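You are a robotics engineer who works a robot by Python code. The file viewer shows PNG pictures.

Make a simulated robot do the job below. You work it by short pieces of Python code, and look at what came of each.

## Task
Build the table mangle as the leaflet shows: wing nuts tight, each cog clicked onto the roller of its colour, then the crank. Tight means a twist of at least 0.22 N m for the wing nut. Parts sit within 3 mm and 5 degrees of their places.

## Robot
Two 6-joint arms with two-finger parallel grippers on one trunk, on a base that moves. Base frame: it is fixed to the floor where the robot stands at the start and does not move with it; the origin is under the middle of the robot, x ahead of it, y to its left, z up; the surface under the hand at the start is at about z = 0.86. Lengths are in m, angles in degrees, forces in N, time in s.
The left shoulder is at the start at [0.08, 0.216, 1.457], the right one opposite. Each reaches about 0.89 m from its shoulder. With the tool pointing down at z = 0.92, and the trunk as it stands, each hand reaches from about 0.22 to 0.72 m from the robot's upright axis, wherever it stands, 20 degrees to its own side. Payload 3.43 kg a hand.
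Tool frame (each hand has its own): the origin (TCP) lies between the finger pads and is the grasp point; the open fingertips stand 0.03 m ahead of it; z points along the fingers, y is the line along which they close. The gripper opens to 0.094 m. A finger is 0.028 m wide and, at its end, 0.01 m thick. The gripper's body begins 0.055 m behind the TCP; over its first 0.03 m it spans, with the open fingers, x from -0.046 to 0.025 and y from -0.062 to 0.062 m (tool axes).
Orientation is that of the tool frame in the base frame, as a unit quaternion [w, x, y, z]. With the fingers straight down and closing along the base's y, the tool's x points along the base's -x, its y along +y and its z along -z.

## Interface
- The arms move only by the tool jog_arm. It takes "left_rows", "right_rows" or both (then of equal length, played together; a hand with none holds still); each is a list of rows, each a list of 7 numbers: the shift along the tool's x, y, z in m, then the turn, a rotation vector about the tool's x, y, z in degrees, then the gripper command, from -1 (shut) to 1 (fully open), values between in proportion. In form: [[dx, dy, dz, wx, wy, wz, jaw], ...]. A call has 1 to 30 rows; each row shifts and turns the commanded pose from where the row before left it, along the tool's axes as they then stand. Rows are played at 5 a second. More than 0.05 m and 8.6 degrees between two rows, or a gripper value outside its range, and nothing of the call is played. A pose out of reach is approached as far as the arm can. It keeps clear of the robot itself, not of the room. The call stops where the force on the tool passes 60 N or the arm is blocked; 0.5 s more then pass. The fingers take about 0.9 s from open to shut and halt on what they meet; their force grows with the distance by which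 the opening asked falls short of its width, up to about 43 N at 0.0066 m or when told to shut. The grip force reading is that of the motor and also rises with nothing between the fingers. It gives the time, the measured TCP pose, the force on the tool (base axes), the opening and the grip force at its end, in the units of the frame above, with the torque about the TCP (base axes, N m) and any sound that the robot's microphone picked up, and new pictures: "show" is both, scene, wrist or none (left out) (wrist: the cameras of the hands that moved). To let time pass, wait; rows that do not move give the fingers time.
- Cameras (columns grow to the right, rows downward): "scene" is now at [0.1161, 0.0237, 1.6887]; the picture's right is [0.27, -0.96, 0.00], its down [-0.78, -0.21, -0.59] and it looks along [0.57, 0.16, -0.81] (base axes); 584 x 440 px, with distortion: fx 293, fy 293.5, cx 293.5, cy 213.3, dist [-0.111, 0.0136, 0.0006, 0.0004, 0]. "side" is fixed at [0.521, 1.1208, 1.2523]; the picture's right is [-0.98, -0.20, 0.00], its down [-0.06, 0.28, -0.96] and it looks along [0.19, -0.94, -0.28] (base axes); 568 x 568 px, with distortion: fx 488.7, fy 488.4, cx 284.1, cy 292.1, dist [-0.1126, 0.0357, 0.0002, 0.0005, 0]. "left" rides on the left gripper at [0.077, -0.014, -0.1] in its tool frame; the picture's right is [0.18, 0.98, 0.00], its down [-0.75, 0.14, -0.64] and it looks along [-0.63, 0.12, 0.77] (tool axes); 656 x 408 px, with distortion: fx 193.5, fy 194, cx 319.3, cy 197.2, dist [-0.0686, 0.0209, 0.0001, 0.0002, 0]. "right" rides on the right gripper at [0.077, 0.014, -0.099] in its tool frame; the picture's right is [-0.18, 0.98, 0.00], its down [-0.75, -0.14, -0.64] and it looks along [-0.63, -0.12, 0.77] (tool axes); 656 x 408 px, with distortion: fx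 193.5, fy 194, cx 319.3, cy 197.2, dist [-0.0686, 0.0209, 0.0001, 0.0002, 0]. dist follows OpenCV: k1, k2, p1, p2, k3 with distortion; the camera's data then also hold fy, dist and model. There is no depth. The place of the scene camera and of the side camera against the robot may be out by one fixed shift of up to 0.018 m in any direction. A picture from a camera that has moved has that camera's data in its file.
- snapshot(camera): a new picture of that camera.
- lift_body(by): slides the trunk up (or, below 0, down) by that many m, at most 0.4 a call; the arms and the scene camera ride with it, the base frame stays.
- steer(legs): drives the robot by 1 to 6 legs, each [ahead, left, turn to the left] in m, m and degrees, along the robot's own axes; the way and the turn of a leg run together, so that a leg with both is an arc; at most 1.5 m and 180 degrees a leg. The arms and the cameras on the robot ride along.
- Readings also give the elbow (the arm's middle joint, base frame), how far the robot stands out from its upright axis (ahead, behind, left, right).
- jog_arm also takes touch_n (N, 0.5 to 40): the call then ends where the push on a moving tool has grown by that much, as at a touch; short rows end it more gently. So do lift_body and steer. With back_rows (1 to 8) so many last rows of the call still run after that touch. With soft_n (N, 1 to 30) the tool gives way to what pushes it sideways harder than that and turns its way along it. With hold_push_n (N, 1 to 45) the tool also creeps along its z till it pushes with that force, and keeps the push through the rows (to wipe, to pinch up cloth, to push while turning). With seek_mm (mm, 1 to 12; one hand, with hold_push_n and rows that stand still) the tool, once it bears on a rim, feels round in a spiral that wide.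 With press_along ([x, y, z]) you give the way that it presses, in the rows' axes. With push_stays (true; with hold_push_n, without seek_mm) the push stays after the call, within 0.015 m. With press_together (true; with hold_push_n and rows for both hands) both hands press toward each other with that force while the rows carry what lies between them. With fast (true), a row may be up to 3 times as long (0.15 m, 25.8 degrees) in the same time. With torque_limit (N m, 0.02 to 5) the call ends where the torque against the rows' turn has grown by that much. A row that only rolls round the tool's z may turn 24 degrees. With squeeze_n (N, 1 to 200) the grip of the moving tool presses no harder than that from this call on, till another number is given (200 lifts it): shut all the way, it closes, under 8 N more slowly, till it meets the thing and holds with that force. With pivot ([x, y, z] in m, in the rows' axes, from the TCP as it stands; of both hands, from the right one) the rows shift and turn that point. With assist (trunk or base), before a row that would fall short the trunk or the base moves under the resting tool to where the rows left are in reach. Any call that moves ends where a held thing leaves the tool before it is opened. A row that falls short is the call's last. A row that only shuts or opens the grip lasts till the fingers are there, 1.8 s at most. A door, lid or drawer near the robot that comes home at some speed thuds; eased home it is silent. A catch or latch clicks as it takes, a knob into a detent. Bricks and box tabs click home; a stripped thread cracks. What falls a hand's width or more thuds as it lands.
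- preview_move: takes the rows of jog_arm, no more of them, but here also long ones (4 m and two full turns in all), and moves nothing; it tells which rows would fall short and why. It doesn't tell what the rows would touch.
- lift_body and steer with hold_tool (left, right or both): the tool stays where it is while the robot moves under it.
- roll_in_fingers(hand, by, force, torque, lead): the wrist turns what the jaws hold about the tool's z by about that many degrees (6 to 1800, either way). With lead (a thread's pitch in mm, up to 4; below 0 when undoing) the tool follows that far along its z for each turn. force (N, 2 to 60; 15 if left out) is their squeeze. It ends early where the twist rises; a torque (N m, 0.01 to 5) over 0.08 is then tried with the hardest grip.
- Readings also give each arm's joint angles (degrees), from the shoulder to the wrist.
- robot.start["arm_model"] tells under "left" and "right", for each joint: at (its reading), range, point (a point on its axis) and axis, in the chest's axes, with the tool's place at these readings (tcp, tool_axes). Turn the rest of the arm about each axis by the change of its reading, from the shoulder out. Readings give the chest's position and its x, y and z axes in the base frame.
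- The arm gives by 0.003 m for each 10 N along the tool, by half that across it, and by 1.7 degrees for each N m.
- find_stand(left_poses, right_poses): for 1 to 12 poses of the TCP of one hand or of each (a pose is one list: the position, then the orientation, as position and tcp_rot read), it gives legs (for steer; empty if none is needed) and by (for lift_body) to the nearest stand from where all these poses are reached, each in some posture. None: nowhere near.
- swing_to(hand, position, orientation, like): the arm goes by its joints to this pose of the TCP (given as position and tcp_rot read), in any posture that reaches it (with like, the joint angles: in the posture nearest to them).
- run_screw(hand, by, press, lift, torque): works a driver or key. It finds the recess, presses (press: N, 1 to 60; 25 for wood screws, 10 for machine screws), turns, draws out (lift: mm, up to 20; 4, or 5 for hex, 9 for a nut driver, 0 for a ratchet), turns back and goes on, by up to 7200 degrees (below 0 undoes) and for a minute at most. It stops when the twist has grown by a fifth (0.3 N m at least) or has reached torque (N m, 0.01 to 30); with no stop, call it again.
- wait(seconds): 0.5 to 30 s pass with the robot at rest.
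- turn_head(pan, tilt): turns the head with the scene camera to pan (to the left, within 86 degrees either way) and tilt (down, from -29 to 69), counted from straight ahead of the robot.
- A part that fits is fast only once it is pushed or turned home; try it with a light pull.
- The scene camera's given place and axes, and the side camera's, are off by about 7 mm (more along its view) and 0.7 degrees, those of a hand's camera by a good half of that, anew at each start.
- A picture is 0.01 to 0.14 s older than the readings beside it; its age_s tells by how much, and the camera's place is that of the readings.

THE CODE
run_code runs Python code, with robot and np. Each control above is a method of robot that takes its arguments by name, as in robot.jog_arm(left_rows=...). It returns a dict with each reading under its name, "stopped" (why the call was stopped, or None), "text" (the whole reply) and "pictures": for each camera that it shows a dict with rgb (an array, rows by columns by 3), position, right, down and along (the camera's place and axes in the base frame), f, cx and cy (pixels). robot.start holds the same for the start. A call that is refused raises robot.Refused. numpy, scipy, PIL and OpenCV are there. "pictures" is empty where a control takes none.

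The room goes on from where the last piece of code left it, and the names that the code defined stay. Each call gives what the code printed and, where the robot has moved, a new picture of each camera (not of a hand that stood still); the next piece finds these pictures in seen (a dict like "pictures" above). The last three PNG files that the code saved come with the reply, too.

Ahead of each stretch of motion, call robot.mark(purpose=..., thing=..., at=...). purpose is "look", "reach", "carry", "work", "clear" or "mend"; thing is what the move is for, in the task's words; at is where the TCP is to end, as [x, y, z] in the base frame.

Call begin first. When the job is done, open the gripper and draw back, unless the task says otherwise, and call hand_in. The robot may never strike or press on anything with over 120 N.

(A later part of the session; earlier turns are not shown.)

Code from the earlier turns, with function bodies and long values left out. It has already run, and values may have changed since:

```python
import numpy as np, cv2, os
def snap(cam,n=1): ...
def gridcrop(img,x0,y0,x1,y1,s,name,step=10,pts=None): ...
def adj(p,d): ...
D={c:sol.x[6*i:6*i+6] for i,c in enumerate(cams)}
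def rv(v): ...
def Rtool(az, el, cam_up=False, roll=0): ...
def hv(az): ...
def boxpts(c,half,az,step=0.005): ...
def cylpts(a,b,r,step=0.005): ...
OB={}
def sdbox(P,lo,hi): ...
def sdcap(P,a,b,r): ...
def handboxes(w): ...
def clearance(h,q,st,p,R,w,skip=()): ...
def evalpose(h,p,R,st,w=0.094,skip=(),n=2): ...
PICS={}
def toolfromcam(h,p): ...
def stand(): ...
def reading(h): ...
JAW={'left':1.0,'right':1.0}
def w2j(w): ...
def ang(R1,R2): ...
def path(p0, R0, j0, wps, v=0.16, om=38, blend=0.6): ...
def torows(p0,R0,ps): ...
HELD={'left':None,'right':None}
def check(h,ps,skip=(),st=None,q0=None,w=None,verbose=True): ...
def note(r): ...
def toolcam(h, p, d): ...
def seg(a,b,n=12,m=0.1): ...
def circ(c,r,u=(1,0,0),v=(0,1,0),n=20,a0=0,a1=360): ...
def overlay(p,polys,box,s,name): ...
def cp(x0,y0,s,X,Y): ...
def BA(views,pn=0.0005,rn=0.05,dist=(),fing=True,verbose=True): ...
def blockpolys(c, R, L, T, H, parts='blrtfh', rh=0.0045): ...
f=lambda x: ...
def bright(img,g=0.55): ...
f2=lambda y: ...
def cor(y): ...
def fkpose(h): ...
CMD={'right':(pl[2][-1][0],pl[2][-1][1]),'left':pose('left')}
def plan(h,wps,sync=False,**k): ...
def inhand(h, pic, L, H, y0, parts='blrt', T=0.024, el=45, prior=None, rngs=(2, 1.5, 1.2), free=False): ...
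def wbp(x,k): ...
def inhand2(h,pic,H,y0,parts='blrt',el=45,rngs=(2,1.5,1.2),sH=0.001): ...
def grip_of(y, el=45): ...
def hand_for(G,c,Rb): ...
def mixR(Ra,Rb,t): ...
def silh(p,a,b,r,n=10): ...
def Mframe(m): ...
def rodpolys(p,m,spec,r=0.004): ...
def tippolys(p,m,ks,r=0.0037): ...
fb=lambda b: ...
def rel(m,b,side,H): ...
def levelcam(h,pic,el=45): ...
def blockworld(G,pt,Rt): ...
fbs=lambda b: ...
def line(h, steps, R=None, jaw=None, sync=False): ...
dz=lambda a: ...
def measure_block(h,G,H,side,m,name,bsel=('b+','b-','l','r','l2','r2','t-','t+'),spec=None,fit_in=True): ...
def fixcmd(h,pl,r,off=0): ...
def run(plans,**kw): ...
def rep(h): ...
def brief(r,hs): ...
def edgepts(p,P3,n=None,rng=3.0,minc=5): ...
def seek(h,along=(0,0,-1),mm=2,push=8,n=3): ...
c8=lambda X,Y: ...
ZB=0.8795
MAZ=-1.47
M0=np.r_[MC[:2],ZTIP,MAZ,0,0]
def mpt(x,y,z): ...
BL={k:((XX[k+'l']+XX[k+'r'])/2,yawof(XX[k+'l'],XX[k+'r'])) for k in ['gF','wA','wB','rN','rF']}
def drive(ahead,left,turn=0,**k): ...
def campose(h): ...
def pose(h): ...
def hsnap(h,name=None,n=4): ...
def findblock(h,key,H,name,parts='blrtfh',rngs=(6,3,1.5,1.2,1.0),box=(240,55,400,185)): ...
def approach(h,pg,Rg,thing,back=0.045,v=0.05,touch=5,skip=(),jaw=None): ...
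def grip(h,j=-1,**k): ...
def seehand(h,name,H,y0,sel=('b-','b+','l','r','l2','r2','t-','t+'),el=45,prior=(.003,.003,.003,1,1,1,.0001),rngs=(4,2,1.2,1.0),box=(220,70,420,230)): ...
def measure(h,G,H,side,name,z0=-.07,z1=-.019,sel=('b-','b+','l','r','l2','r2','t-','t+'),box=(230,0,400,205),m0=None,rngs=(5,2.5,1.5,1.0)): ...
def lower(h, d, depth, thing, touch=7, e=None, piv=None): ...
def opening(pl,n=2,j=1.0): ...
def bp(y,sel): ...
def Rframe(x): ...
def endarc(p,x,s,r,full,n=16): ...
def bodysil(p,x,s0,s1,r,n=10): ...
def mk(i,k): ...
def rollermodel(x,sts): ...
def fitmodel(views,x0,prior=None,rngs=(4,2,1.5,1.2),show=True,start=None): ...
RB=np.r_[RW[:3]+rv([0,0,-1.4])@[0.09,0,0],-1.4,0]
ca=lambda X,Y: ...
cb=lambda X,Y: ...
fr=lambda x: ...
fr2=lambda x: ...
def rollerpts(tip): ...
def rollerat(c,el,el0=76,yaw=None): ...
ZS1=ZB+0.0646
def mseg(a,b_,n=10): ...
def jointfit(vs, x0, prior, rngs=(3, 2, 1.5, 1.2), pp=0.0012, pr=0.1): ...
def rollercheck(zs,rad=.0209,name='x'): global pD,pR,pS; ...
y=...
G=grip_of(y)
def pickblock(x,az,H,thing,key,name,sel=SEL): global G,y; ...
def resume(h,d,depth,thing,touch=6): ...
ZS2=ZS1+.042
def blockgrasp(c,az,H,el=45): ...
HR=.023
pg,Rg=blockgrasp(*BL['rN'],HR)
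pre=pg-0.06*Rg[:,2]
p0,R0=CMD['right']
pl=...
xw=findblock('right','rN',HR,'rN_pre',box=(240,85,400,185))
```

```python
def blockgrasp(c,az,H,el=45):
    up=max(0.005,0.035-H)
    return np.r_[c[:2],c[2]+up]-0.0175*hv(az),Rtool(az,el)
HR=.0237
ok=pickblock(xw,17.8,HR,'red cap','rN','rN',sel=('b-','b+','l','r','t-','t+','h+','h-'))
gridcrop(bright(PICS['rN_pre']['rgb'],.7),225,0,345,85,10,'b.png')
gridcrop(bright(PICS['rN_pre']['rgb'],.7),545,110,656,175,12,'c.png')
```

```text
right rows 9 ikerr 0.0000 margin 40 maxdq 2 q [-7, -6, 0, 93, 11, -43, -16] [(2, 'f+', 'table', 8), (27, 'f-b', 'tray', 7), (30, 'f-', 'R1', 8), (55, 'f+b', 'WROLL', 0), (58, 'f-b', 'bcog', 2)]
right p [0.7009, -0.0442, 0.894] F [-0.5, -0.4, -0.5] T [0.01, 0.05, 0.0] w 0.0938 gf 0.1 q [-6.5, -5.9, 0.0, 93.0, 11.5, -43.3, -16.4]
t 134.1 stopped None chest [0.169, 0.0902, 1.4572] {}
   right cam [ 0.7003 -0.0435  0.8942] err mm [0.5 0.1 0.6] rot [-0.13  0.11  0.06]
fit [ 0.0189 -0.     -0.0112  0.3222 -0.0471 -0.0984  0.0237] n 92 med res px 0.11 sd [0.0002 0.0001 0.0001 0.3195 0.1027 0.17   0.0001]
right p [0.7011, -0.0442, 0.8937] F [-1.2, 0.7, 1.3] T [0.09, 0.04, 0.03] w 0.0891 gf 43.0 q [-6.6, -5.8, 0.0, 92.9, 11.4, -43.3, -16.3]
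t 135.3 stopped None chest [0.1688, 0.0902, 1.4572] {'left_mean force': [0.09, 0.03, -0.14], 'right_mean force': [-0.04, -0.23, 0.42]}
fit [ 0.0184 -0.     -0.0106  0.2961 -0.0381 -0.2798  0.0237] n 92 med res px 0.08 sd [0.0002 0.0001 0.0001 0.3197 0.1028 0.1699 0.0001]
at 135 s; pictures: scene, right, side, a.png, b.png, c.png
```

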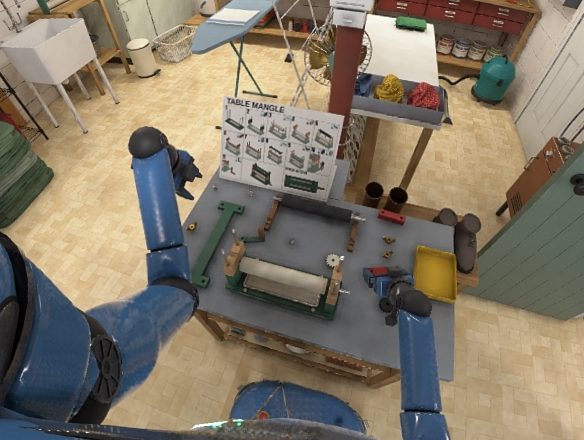

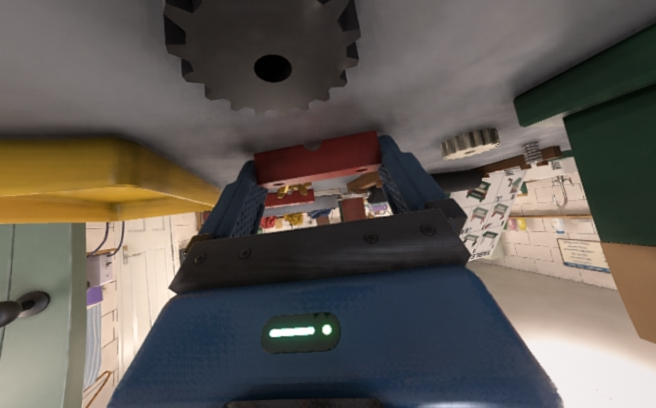

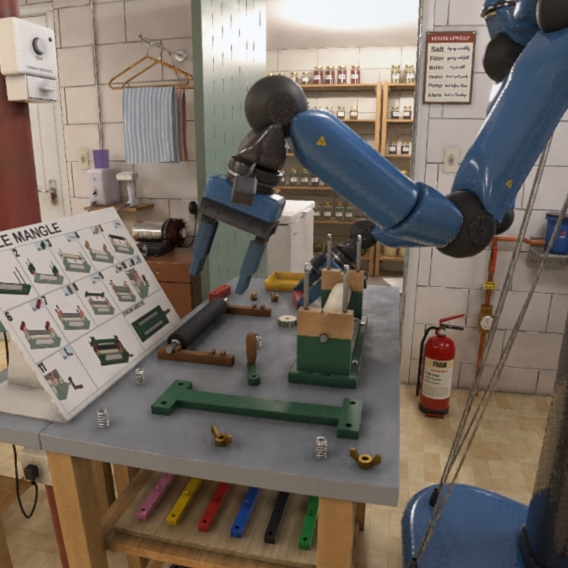

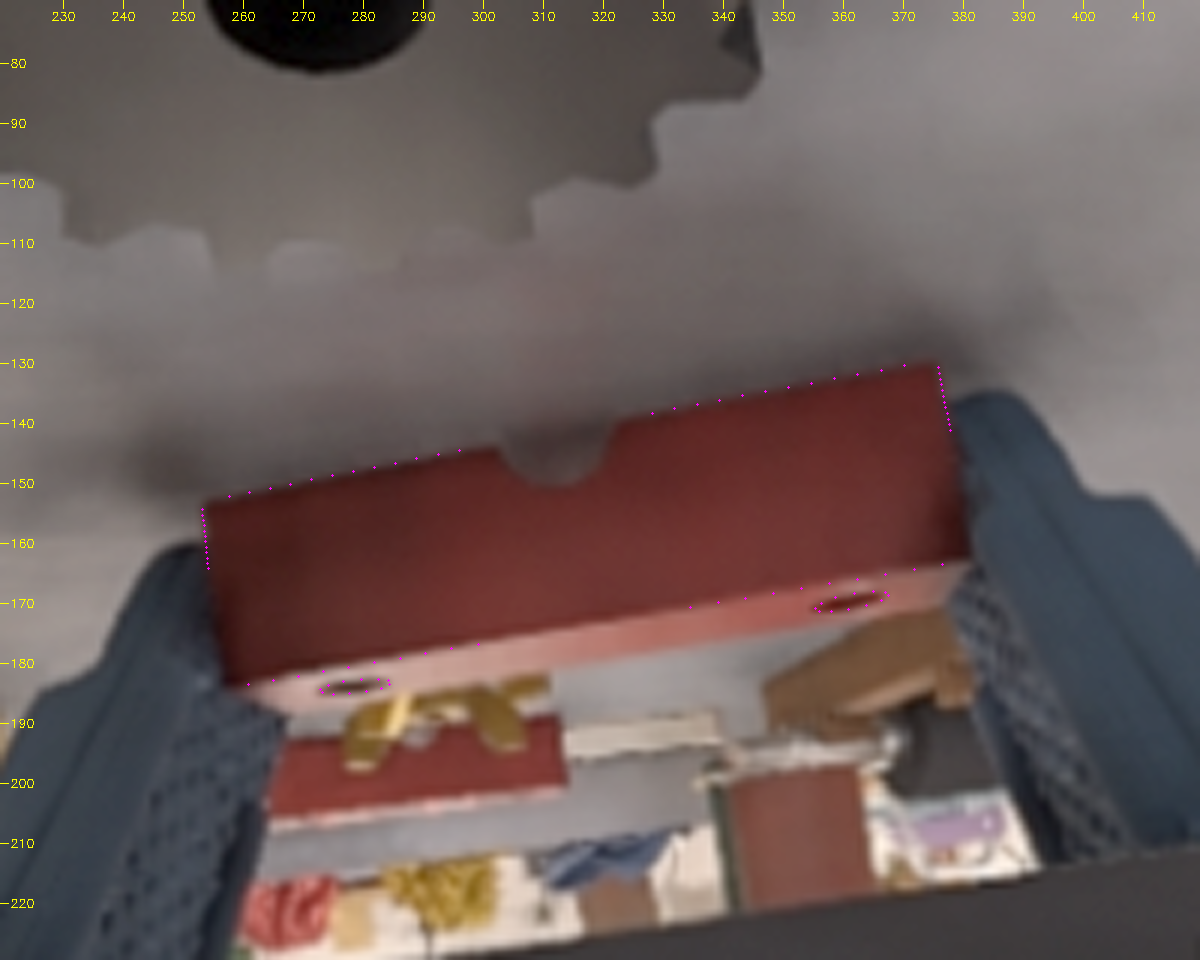

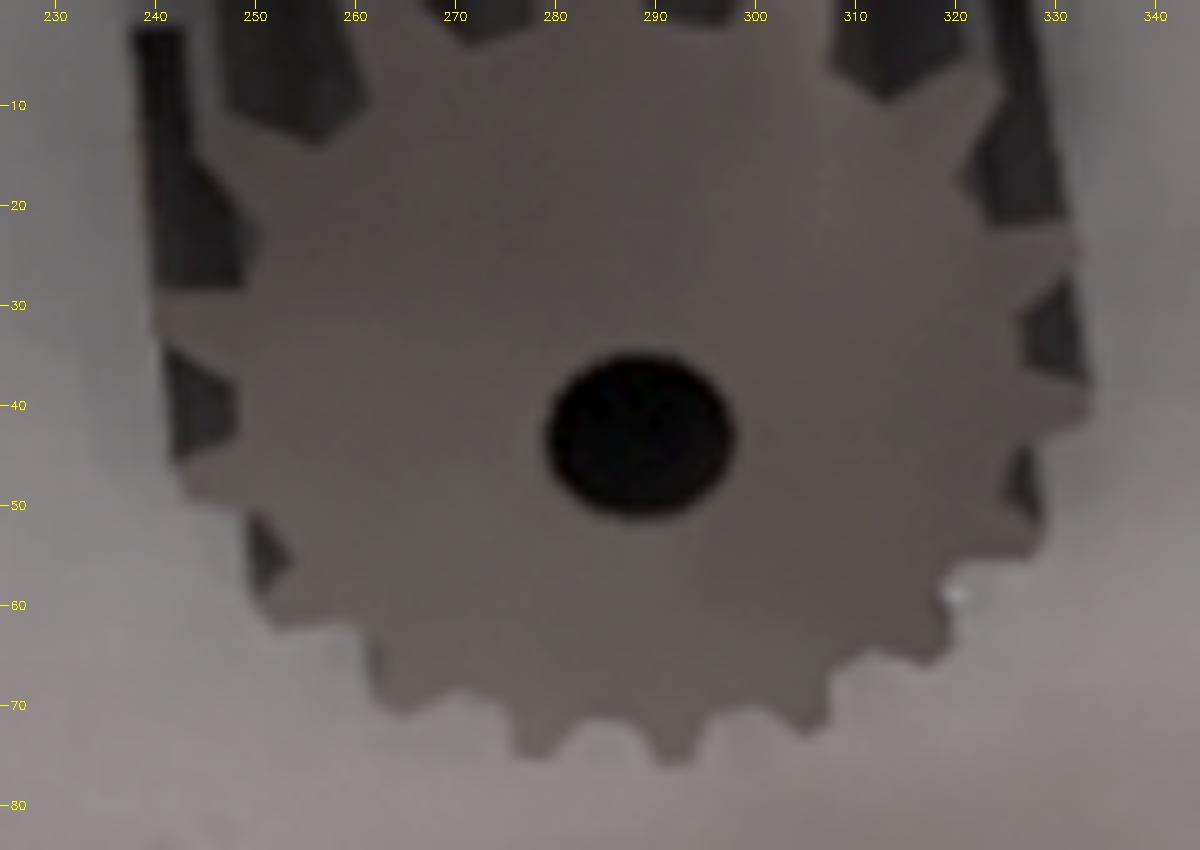

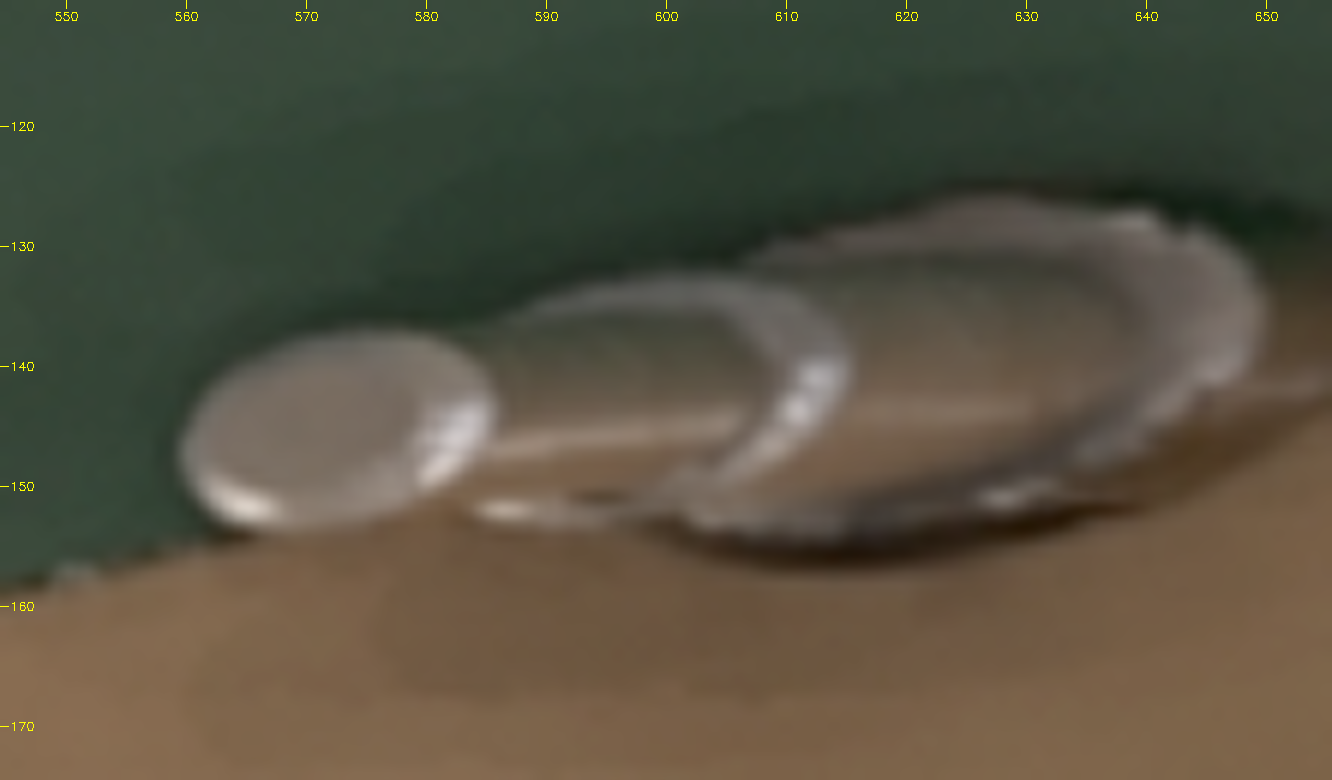

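```python
yR=y.copy(); GRED=G
for el in (68,70,72,76):
    Rg=Rtool(-1.5,el,roll=90); pg=RB[:3]+[0,0.002,0]-0.023*Rg[:,2]
    for z in (1.457,1.437,1.41): print(el,z,evalpose('left',pg,Rg,(0.169,0.09,0,z),w=.054,skip=('broll',),n=2))
Rg=Rtool(-1.5,70,roll=90); pg=RB[:3]+[0,0.002,0]-0.023*Rg[:,2]; pre=pg-0.075*Rg[:,2]
pl=plan('left',[([0.80,0.33,1.07],Rg),(pre,Rg),(pg,Rg)]); print(robot.preview_move(left_rows=torows(*pl))['text'])
for z in (1.457,1.437,1.41): print(z,evalpose('right',mpt(0,-.158,1.108),Rtool(88.5,45),(0.169,0.09,0,z)),evalpose('left',mpt(-.012,0,1.118),Rtool(-1.5,56,roll=90),(0.169,0.09,0,z)),evalpose('right',*blockgrasp(*BL['rF'],HR),(0.169,0.09,0,z),skip=('rF',)))
```

```text
68 1.457 ([-10, 41, 0, 34, -4, -54, -80], 32, [(2, 'f-', 'table'), (26, 'f+', 'table')])
68 1.437 ([-10, 39, 0, 42, -4, -60, -80], 40, [(2, 'f-', 'table'), (26, 'f+', 'table')])
68 1.41 ([-10, 38, 0, 50, -3, -66, -81], 48, [(2, 'f-', 'table'), (26, 'f+', 'table')])
70 1.457 ([-10, 44, 0, 29, -4, -54, -80], 27, [(3, 'f-', 'table'), (25, 'f+', 'table')])
70 1.437 ([-10, 41, 0, 39, -3, -60, -81], 37, [(3, 'f-', 'table'), (25, 'f+', 'table')])
70 1.41 ([-10, 39, 0, 47, -3, -67, -81], 45, [(3, 'f-', 'table'), (25, 'f+', 'table')])
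72 1.457 ([-10, 48, 0, 22, -3, -52, -80], 20, [(4, 'f-', 'table'), (24, 'f+', 'table')])
72 1.437 ([-10, 44, 0, 35, -3, -61, -81], 33, [(4, 'f-', 'table'), (24, 'f+', 'table')])
72 1.41 ([-10, 41, 0, 44, -3, -68, -81], 42, [(4, 'f-', 'table'), (24, 'f+', 'table')])
76 1.457 unreach
76 1.437 ([-10, 51, 0, 20, -2, -58, -81], 18, [(6, 'f-', 'table'), (22, 'f+', 'table')])
76 1.41 ([-10, 46, 0, 36, -2, -68, -81], 34, [(6, 'f-', 'table'), (22, 'f+', 'table')])
every row is in reach
1.457 ([-9, 5, 0, 120, 47, -107, -57], 8, [(18, 'f-', 'rodFR'), (18, 'f+', 'rodNR')]) ([-17, -9, 0, 143, -9, -101, -79], 4, [(104, 'f-', 'WROLL'), (122, 'f-', 'rodNL')]) ([-10, 37, 0, 32, -26, -28, 36], 30, [(2, 'f+', 'table'), (2, 'f-', 'table')])
1.437 ([-9, 7, 0, 122, 48, -110, -54], 5, [(18, 'f-', 'rodFR'), (18, 'f+', 'rodNR')]) ([-17, -6, 0, 145, -9, -106, -80], 2, [(104, 'f-', 'WROLL'), (122, 'f-', 'rodNL')]) ([-10, 34, 0, 42, -22, -33, 30], 40, [(2, 'f+', 'table'), (2, 'f-', 'table')])
1.41 ([-9, 9, 0, 125, 49, -113, -50], 2, [(18, 'f-', 'rodFR'), (18, 'f+', 'rodNR')]) ([-17, -2, 0, 147, -9, -112, -81], 0, [(104, 'f-', 'WROLL'), (122, 'f-', 'rodNL')]) ([-10, 31, 0, 51, -18, -40, 26], 49, [(2, 'f+', 'table'), (2, 'f-', 'table')])
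at 135 s; pictures: scene, side
```

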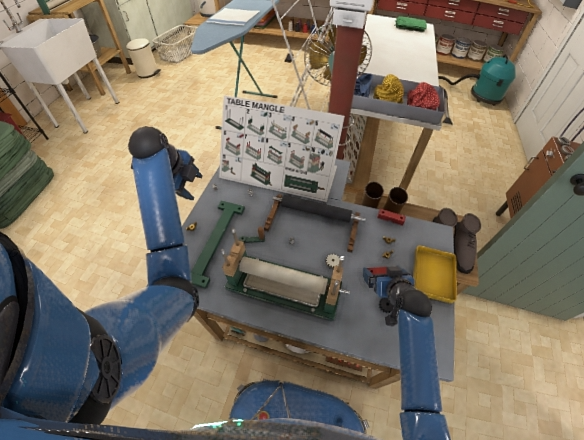

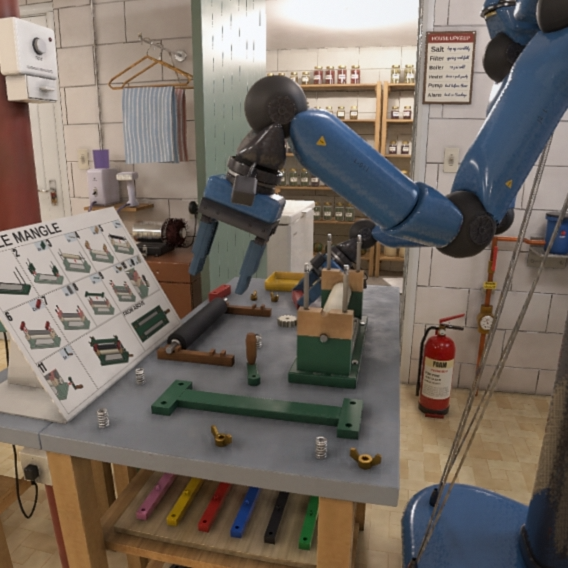

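```python
pg=RB[:3]+[0,0.002,0]-0.024*Rg[:,2]; pre=pg-0.075*Rg[:,2]
plL=plan('left',[([0.80,0.33,1.07],Rg),(pre,Rg,w2j(.053))]); check('left',plL[2])
p0,R0=CMD['right']; Rw=Rtool(55.5,45); pw=np.array([0.59,-0.045,1.14])
plR=plan('right',[(p0+[-0.002,0,0.04],R0,None,0.1),(pw,Rw)]); check('right',plR[2],w=.09)
robot.mark(purpose='reach',thing='black roller',at=pre.tolist())
r=run({'left':plL,'right':plR})
p=hsnap('left','br_pre')
fr=lambda x: bodysil(p,x,-.11,.08,.0209,16)+[endarc(p,x,-.1196,.0209,0)]
xb=fitmodel([(p,fr)],RB,np.array([.003,.003,.001,.4,.1]),rngs=(5,3,2,1.5,1.2)); print((xb-RB)[:3]*1000)
pb=dict(p); pb['rgb']=bright(p['rgb'],.7); overlay(pb,fr(xb),(260,0,400,240),5,'a.png')
```

```text
left rows 15 ikerr 0.0000 margin 8 maxdq 6 q [-10, 33, 0, 63, -3, -76, -81] [(48, 'elb', 'rodNL', 5), (53, 'f+', 'broll', 14), (72, 'rail', 'rodFL', 5), (74, 'f-', 'table', 14), (88, 'f+', 'leaflet', 14)]
right rows 13 ikerr 0.0000 margin 9 maxdq 8 q [9, -5, 0, 138, 41, -105, -43] [(5, 'f+', 'table', 0), (28, 'held', 'R1', 0), (30, 'f-b', 'tray', 0), (44, 'cam', 'bcog', 1), (59, 'rail', 'WROLL', 2)]
left p [0.8588, 0.2045, 0.977] F [-1.1, 0.4, 0.3] T [0.01, 0.02, -0.01] w 0.0535 gf 0.1 q [-10.5, 33.2, 0.0, 62.8, -3.0, -76.2, -81.1]
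right p [0.5902, -0.0453, 1.139] F [0.2, 0.4, -1.3] T [-0.03, 0.02, 0.01] w 0.0891 gf 43.3 q [8.8, -4.8, 0.0, 138.4, 41.3, -105.5, -42.6]
t 138.7 stopped None chest [0.169, 0.0901, 1.4572] {}
   left cam [0.8587 0.2048 0.9776] err mm [ 1.2 -1.7  1.2] rot [-0.05 -0.08 -0.29]
   right cam [ 0.5901 -0.0451  1.1394] err mm [ 0.1 -0.1 -0.6] rot [-0.07  0.12  0.08]
fit [ 0.8921  0.2001  0.8805 -1.6624  0.0084] n 46 med res px 0.15 sd [0.0002 0.0007 0.0005 0.0783 0.0975]
[ 0.793  -3.5315 -2.9069]
at 139 s; pictures: scene, right, left, side, a.png
```

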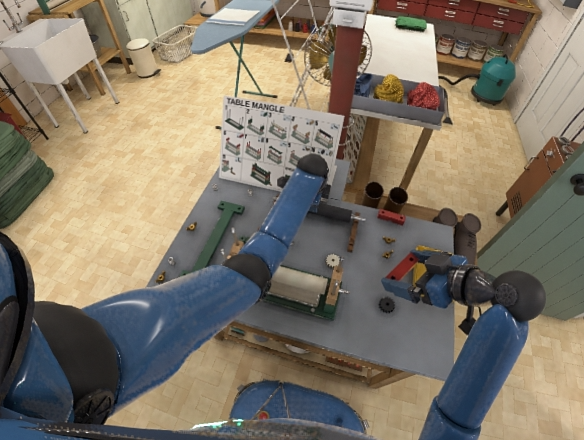

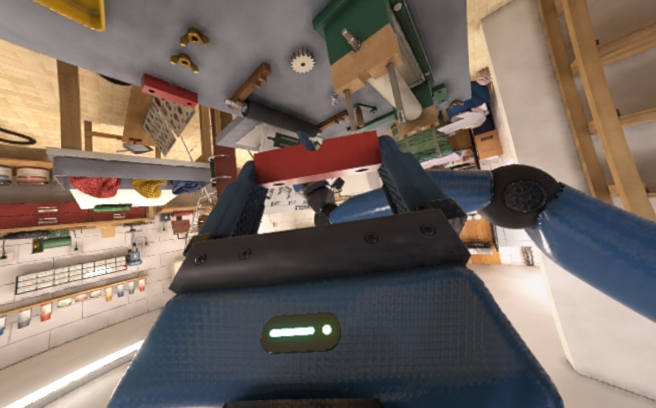

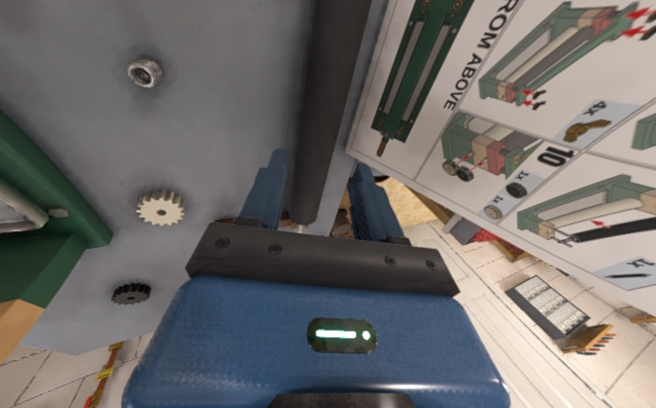

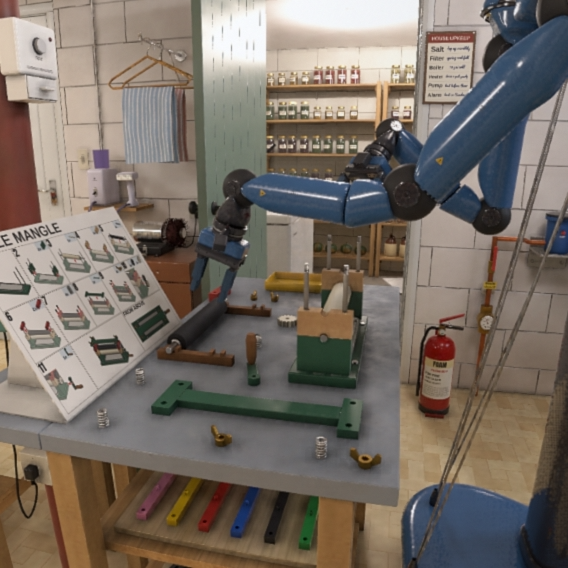

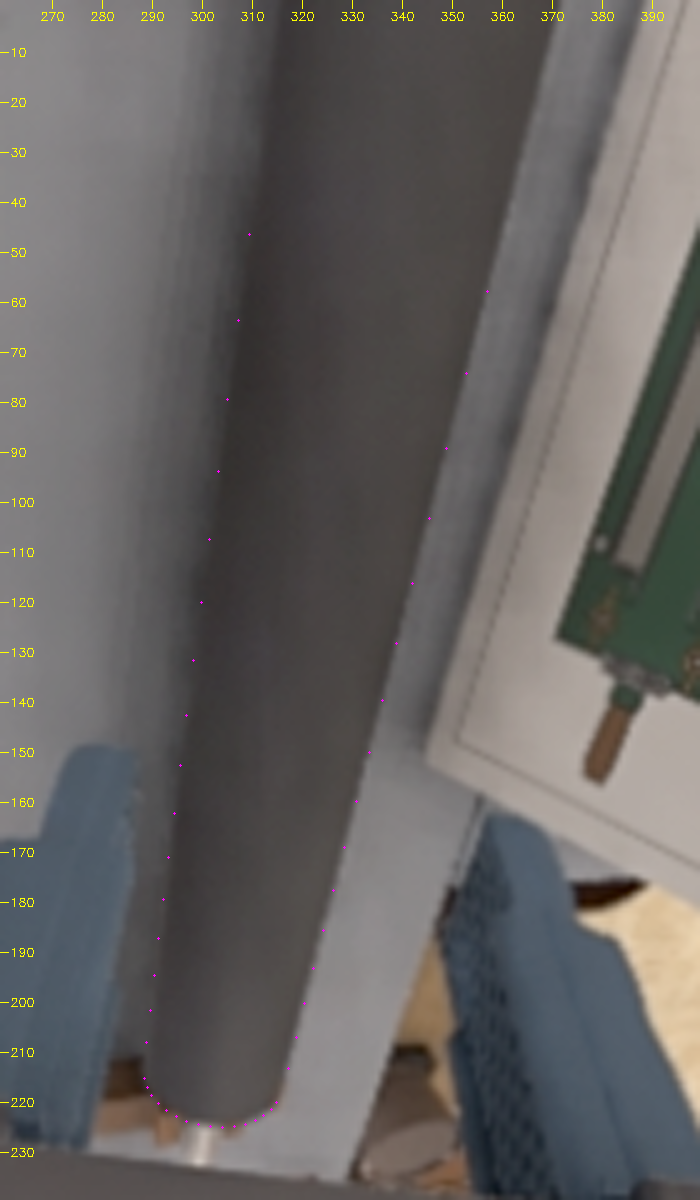

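```python
fr=lambda x: bodysil(p,x,-.11,.08,x[5],16)+[endarc(p,x,-.1196,x[5],0)]
xb=fitmodel([(p,fr)],np.r_[RB[:2],.8825,RB[3:],.0207],np.array([.003,.003,.0003,.4,.1,.0004]),rngs=(4,2,1.5,1.2))
Rg=Rtool(-1.55,70,roll=90); pg=xb[:3]+[0,-0.001,0]-0.024*Rg[:,2]
r=approach('left',pg,Rg,'black roller',back=0.05,v=0.07,skip=('broll',))
if not r['stopped']: r=grip('left')
p=hsnap('left','br_held'); pt,Rt=pose('left')
fr2=lambda x: bodysil(p,x,.02,.08,.0207,16)
xh=fitmodel([(p,fr2)],xb[:5],np.array([.002,.0001,.002,.3,.1]),rngs=(4,2,1.5,1.2)); print((xh-xb[:5])[:3]*1000)
GR=(Rt.T@(xh[:3]-pt),Rt.T@rv([0,0,xh[3]])); print(GR[0])
HELD['left']=rollerpts(-.167)@GR[1].T+GR[0]; OB.pop('broll')
p0,R0=CMD['left']
a1=rollerat(mpt(0.115,-0.005,1.088),65,70); a2=rollerat(mpt(0.03,0,1.098),62,70); a3=rollerat(mpt(0,0,1.085),62,70); a4=rollerat(mpt(0,0,ZS2+0.016),68,70)
pl=plan('left',[(p0+[-0.001,0,0.04],R0,None,0.08),a1,a2,a3+(None,0.1),a4+(None,0.1)],v=0.17); check('left',pl[2],w=.042); print(evalpose('left',*rollerat(mpt(0,0,ZS2),68,70),stand(),w=.054))
```

```text
fit [ 0.8913  0.2021  0.8825 -1.6177  0.0323  0.0206] n 45 med res px 0.13 sd [0.0001 0.0005 0.0003 0.0796 0.0976 0.0001]
left rows 8 ikerr 0.0000 margin 27 maxdq 7 q [-10, 44, 0, 29, -4, -54, -80] [(3, 'f-', 'table', 7), (31, 'f+', 'leaflet', 7), (74, 'rail', 'S4', 7), (92, 'elb', 'rodNL', 0)]
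left p [0.8823, 0.2024, 0.9025] F [-0.6, -0.3, 0.9] T [0.02, 0.02, 0.01] w 0.0535 gf 0.1 q [-10.4, 44.2, 0.0, 29.1, -3.7, -53.5, -79.3]
t 142.4 stopped None chest [0.1691, 0.09, 1.4572] {}
   left cam [0.8819 0.2027 0.9032] err mm [-1.1  1.4 -1.9] rot [-0.1   0.    0.26]
left p [0.884, 0.2036, 0.9035] F [1.9, 0.6, 1.2] T [-0.04, -0.09, 0.0] w 0.0412 gf 42.2 q [-10.4, 44.1, 0.0, 29.5, -3.8, -53.7, -79.3]
t 143.5 stopped None chest [0.1692, 0.0902, 1.4572] {'left_mean force': [0.77, 0.26, 0.6], 'right_mean force': [0.23, 0.38, -1.2]}
fit [ 0.8885  0.2021  0.8869 -1.6471  0.0563] n 23 med res px 0.10 sd [0.0002 0.0001 0.0002 0.1574 0.0975]
[-2.8238  0.0002  4.3762]
[-0.0007 -0.0012  0.0183]
left rows 21 ikerr 0.0000 margin 8 maxdq 12 q [-14, -9, 0, 127, -5, -96, -78] [(2, 'held', 'rack', 0), (8, 'f-', 'table', 0), (8, 'held', 'W_L', 20), (8, 'held', 'W_R', 20), (16, 'held', 'WROLL', 20)]
([-14, -10, 0, 125, -5, -93, -78], 22, [(8, 'f-', 'WROLL'), (31, 'f+', 'WROLL')])
at 144 s; pictures: scene, left, side
```

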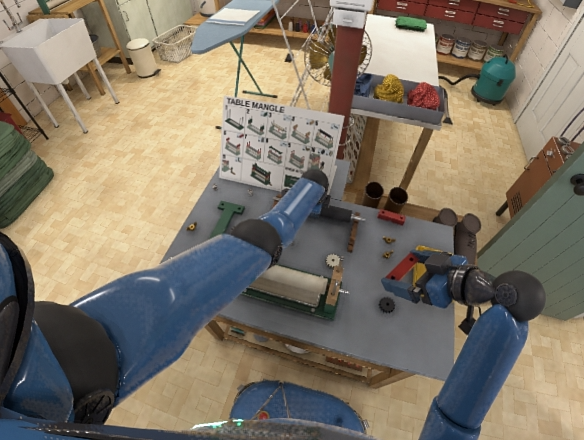

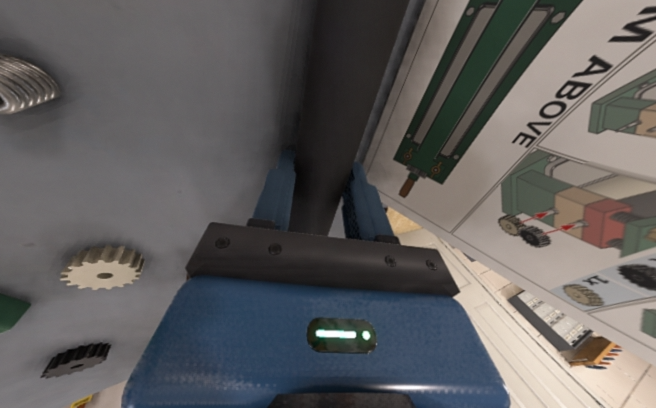

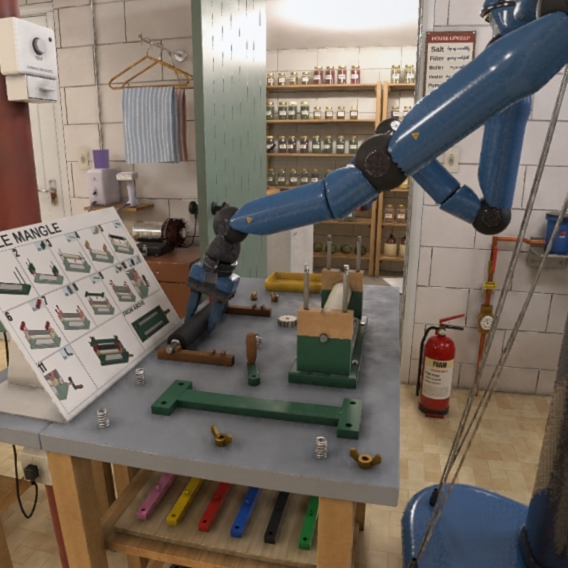

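```python
g0=Rt.T@(xb[:3]-pt); print(g0); g0[1]=0.0002; GR=(g0,Rt.T@rv([0,0,-1.6]))
HELD['left']=rollerpts(-.167)@GR[1].T+GR[0]
a1=rollerat(mpt(0.115,-0.005,1.088),65,70); a2=rollerat(mpt(0.03,0,1.098),62,70); a3=rollerat(mpt(0,0,1.085),62,70); a4=rollerat(mpt(0,0,ZS2+0.016),68,70)
pl=plan('left',[(p0+[-0.001,0,0.04],R0,None,0.08),a1,a2,a3+(None,0.1),a4+(None,0.1)],v=0.17); check('left',pl[2],w=.042)
robot.mark(purpose='carry',thing='black roller',at=a4[0].tolist())
r=run({'left':pl})
vs=[(None,lambda p,x:rodpolys(p,M0,{'NR':(-.07,-.02),'FR':(-.07,-.025)})+[mseg((.045,-.152,ZB+.01),(.045,-.152,ZS1)),mseg((.045,-.152,ZS1),(.045,-.152,ZS2)),mseg((.045,-.152,ZS1),(.01,-.152,ZS1),6),mseg((-.045,-.128,ZS2),(-.01,-.128,ZS2),6),mseg((-.045,-.128,ZB+.02),(-.045,-.128,ZS2)),endarc(p,x,-.1196,.0208,1,20)]+bodysil(p,x,-.119,-.04,.0208)),
    (None,lambda p,x:rodpolys(p,M0,{'FR':(-.07,-.025),'FL':(-.07,-.02),'NL':(-.06,-.02)})+[mseg((.045,s*.128,ZS2),(.015,s*.128,ZS2),5) for s in (1,-1)]+[mseg((-.045,s*.128,ZS2),(-.015,s*.128,ZS2),5) for s in (1,-1)]+[mseg((.045,-.152,ZS2),(.015,-.152,ZS2),5),mseg((-.045,-.152,ZS2),(-.015,-.152,ZS2),5)]+[endarc(p,x,-.1196,.0208,0,10),endarc(p,x,.1196,.0208,0,10)]+bodysil(p,x,-.119,-.05,.0208)),
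    (None,lambda p,x:rodpolys(p,M0,{'NL':(-.06,-.02),'FL':(-.07,-.02)})+[mseg((.045,.152,ZB+.005),(.045,.152,ZS1)),mseg((.045,.152,ZS1),(.01,.152,ZS1),6),mseg((-.045,.152,ZS1),(-.01,.152,ZS1),6),endarc(p,x,.1196,.0208,1,20)])]
def rollercheck(zs,name='x'):
    pR=hsnap('right',name+'R'); pS=adj(snap('scene',4),D['scene']); pD=adj(snap('side',4),D['side'])
    vs2=[(p,f) for p,(_,f) in zip((pR,pS,pD),vs)]
    xj,views=jointfit(vs2,np.r_[mpt(0,0,zs),MAZ,0],np.array([.002,.003,.003,.4,.6]),rngs=(3,2,1.5,1.2))
    print('roller in mangle frame mm',(rv([0,0,-MAZ])@(xj[:3]-mpt(0,0,ZS2))*1000).round(1),xj[3]-MAZ,xj[4])
    for q,i,b_,s,n in ((pR,0,(300,10,440,135),8,'a.png'),(pD,2,(285,270,375,370),9,'b.png'),(pS,1,(215,225,360,330),9,'c.png')):
        qb=dict(q); qb['rgb']=bright(q['rgb'],.7); overlay(qb,views[i][1](xj),b_,s,n)
    return xj
xj=rollercheck(ZS2+.0155,'br_over')
```

```text
[-0.0006 -0.0001  0.0234]
left rows 21 ikerr 0.0000 margin 7 maxdq 12 q [-15, -9, 0, 128, -5, -97, -78] [(1, 'held', 'rack', 0), (8, 'f-', 'table', 0), (8, 'held', 'W_L', 20), (8, 'held', 'W_R', 20), (16, 'held', 'WROLL', 20)]
left p [0.5913, 0.2345, 1.0228] F [-1.3, 0.4, -6.6] T [0.01, 0.07, 0.01] w 0.0412 gf 42.8 q [-15.0, -9.5, 0.0, 128.0, -5.3, -96.9, -78.1]
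t 148.2 stopped None chest [0.1687, 0.0902, 1.4564] {}
   left cam [0.5907 0.2353 1.0227] err mm [-1.1  0.1 -1. ] rot [ 0.25 -0.03 -0.02]
fit [ 0.5996  0.2342  1.0014 -1.6233  0.0484  0.0013  0.0006 -0.0002 -0.0402 -0.1259] n 360 med res px 0.18 sd [0.0002 0.0003 0.0002 0.0801 0.1089 0.0003 0.0003 0.0003 0.0882 0.0621]
roller in mangle frame mm [-1.2 -0.2 15.3] -0.15331065953419087 0.0483800931234919
at 148 s; pictures: scene, left, side, a.png, b.png, c.png
```

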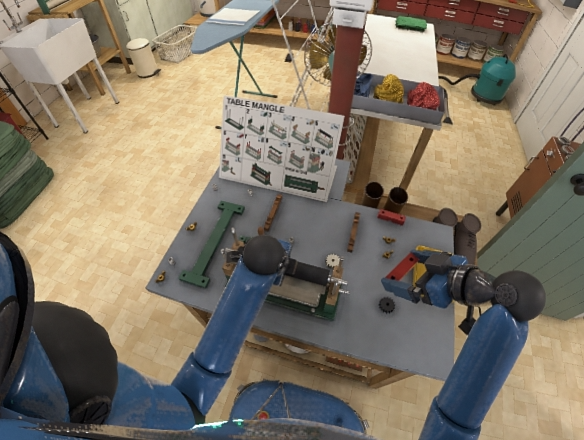

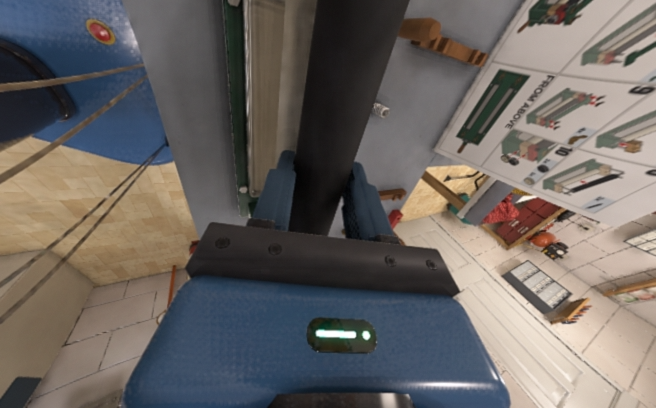

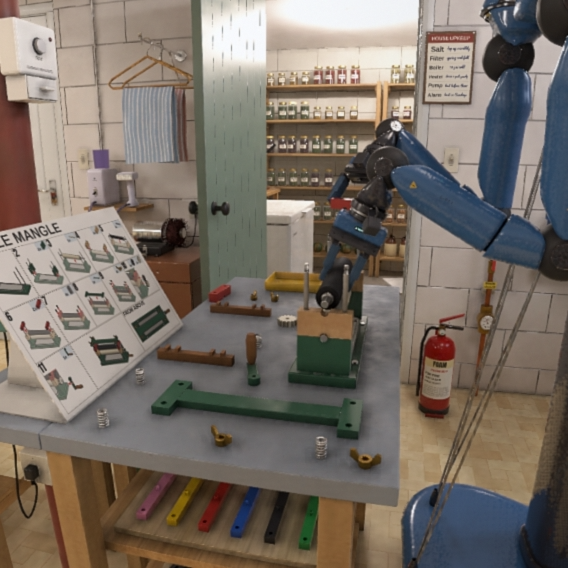

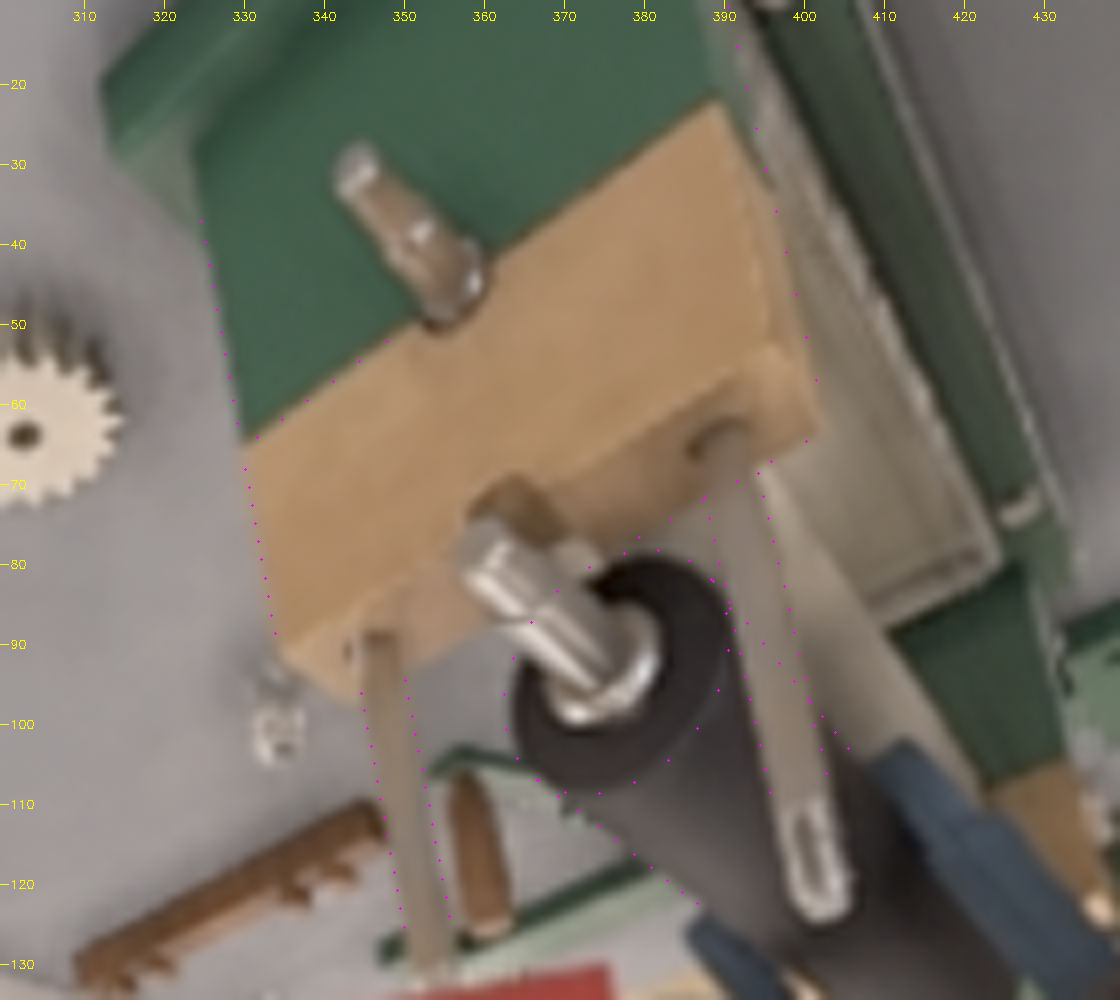

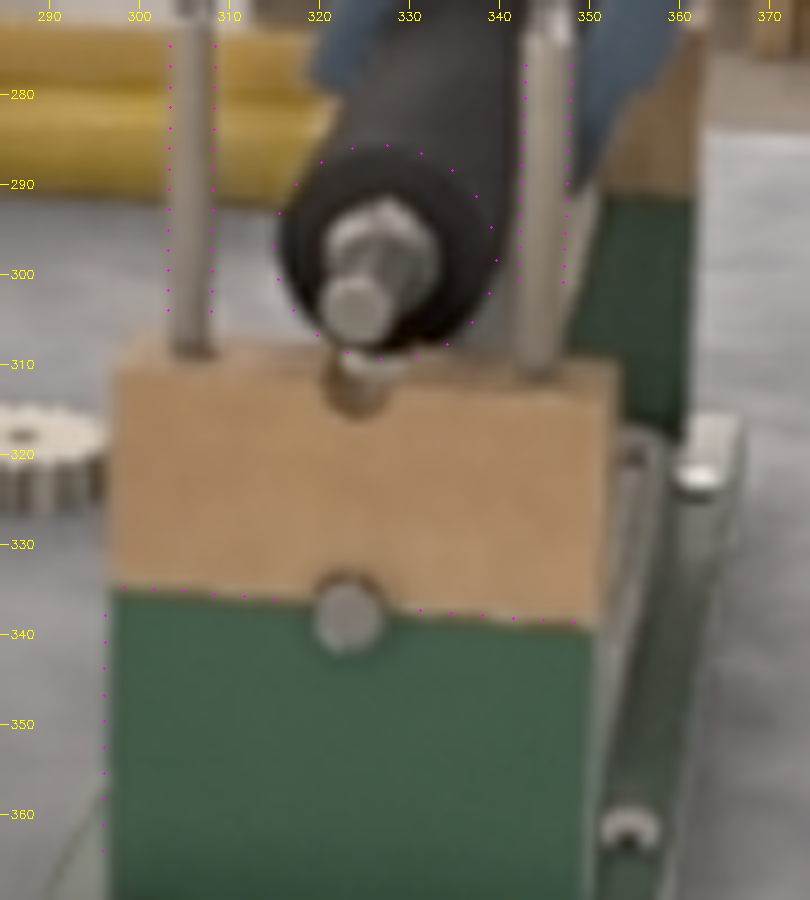

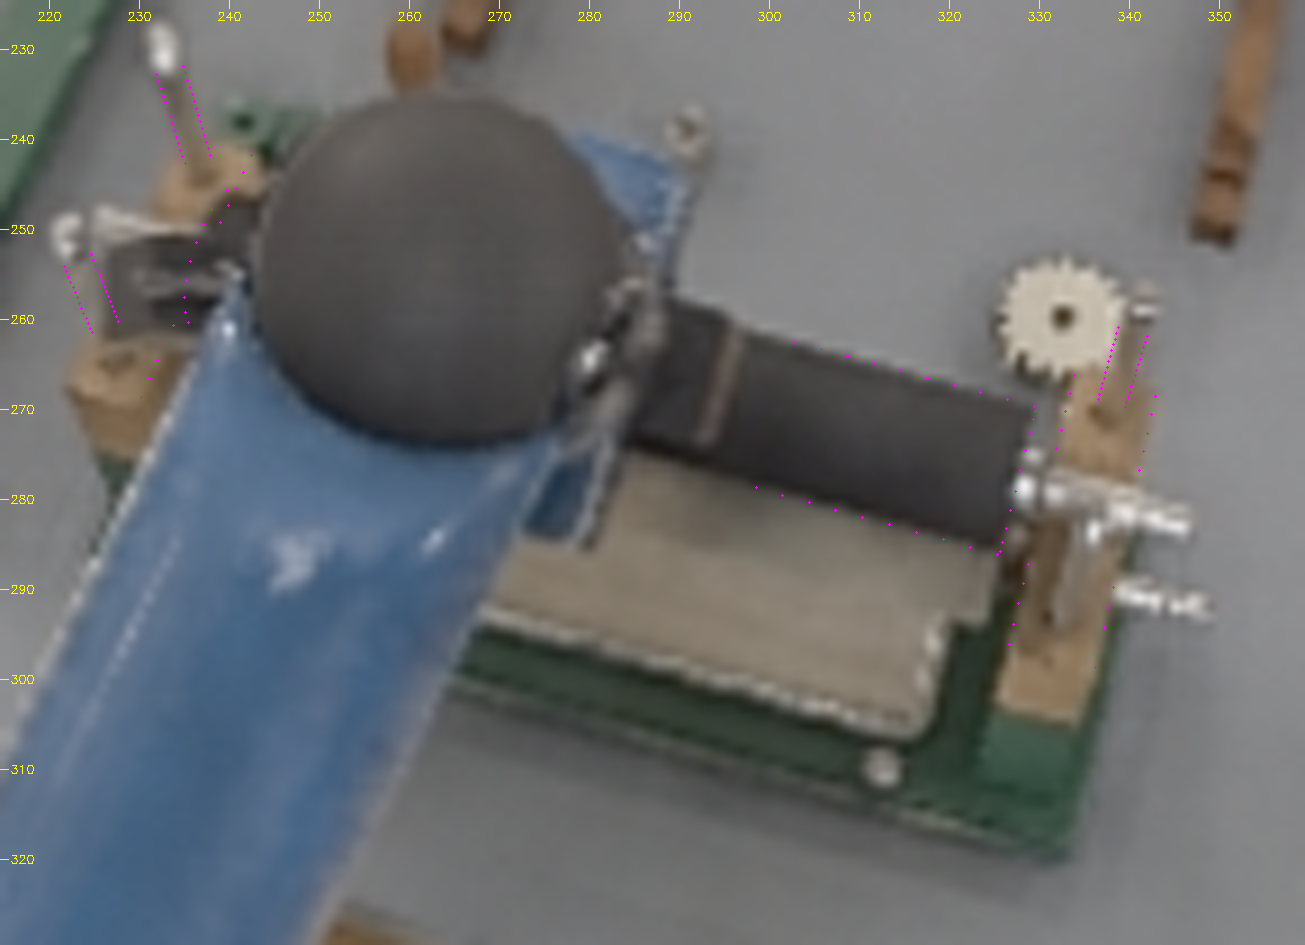

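```python
p0,R0=CMD['left']; v=np.array([.0011,.0001,-.006])
pl=line('left',[v*.35,v*.4,v*.25]+[dz(-.002)]*10)
robot.mark(purpose='carry',thing='black roller',at=(p0+dz(-.0155)).tolist()); z0=pose('left')[0][2]
r=run({'left':pl},touch_n=7); print('went down',z0-pose('left')[0][2])
xj=rollercheck(ZS2,'br_seat')
```

```text
left p [0.592, 0.2355, 1.0068] F [-0.2, -1.0, -3.2] T [0.39, 0.08, 0.18] w 0.0412 gf 43.6 q [-14.8, -10.3, 0.0, 125.8, -4.9, -93.7, -77.9]
t 150.8 stopped stopped in row 11 (left hand): the force on the tool changed by as much as was asked; the commanded pose now lies on the row's line, as far along as the tool got chest [0.1682, 0.0902, 1.4563] {}
   left cam [0.5917 0.2355 1.0068] err mm [-1.2  0.2  0. ] rot [-0.09 -0.1  -0.18]
went down 0.015865231609818453
fit [ 0.6007  0.2347  0.985  -1.5495  0.0091  0.0009  0.0004 -0.0002 -0.0393 -0.0566] n 361 med res px 0.15 sd [0.0001 0.0003 0.0002 0.0792 0.113  0.0003 0.0003 0.0003 0.0892 0.0619]
roller in mangle frame mm [-0.1  0.4 -1.1] -0.07952613937793118 0.009056151110188487
at 151 s; pictures: scene, left, side, a.png, b.png, c.png
```

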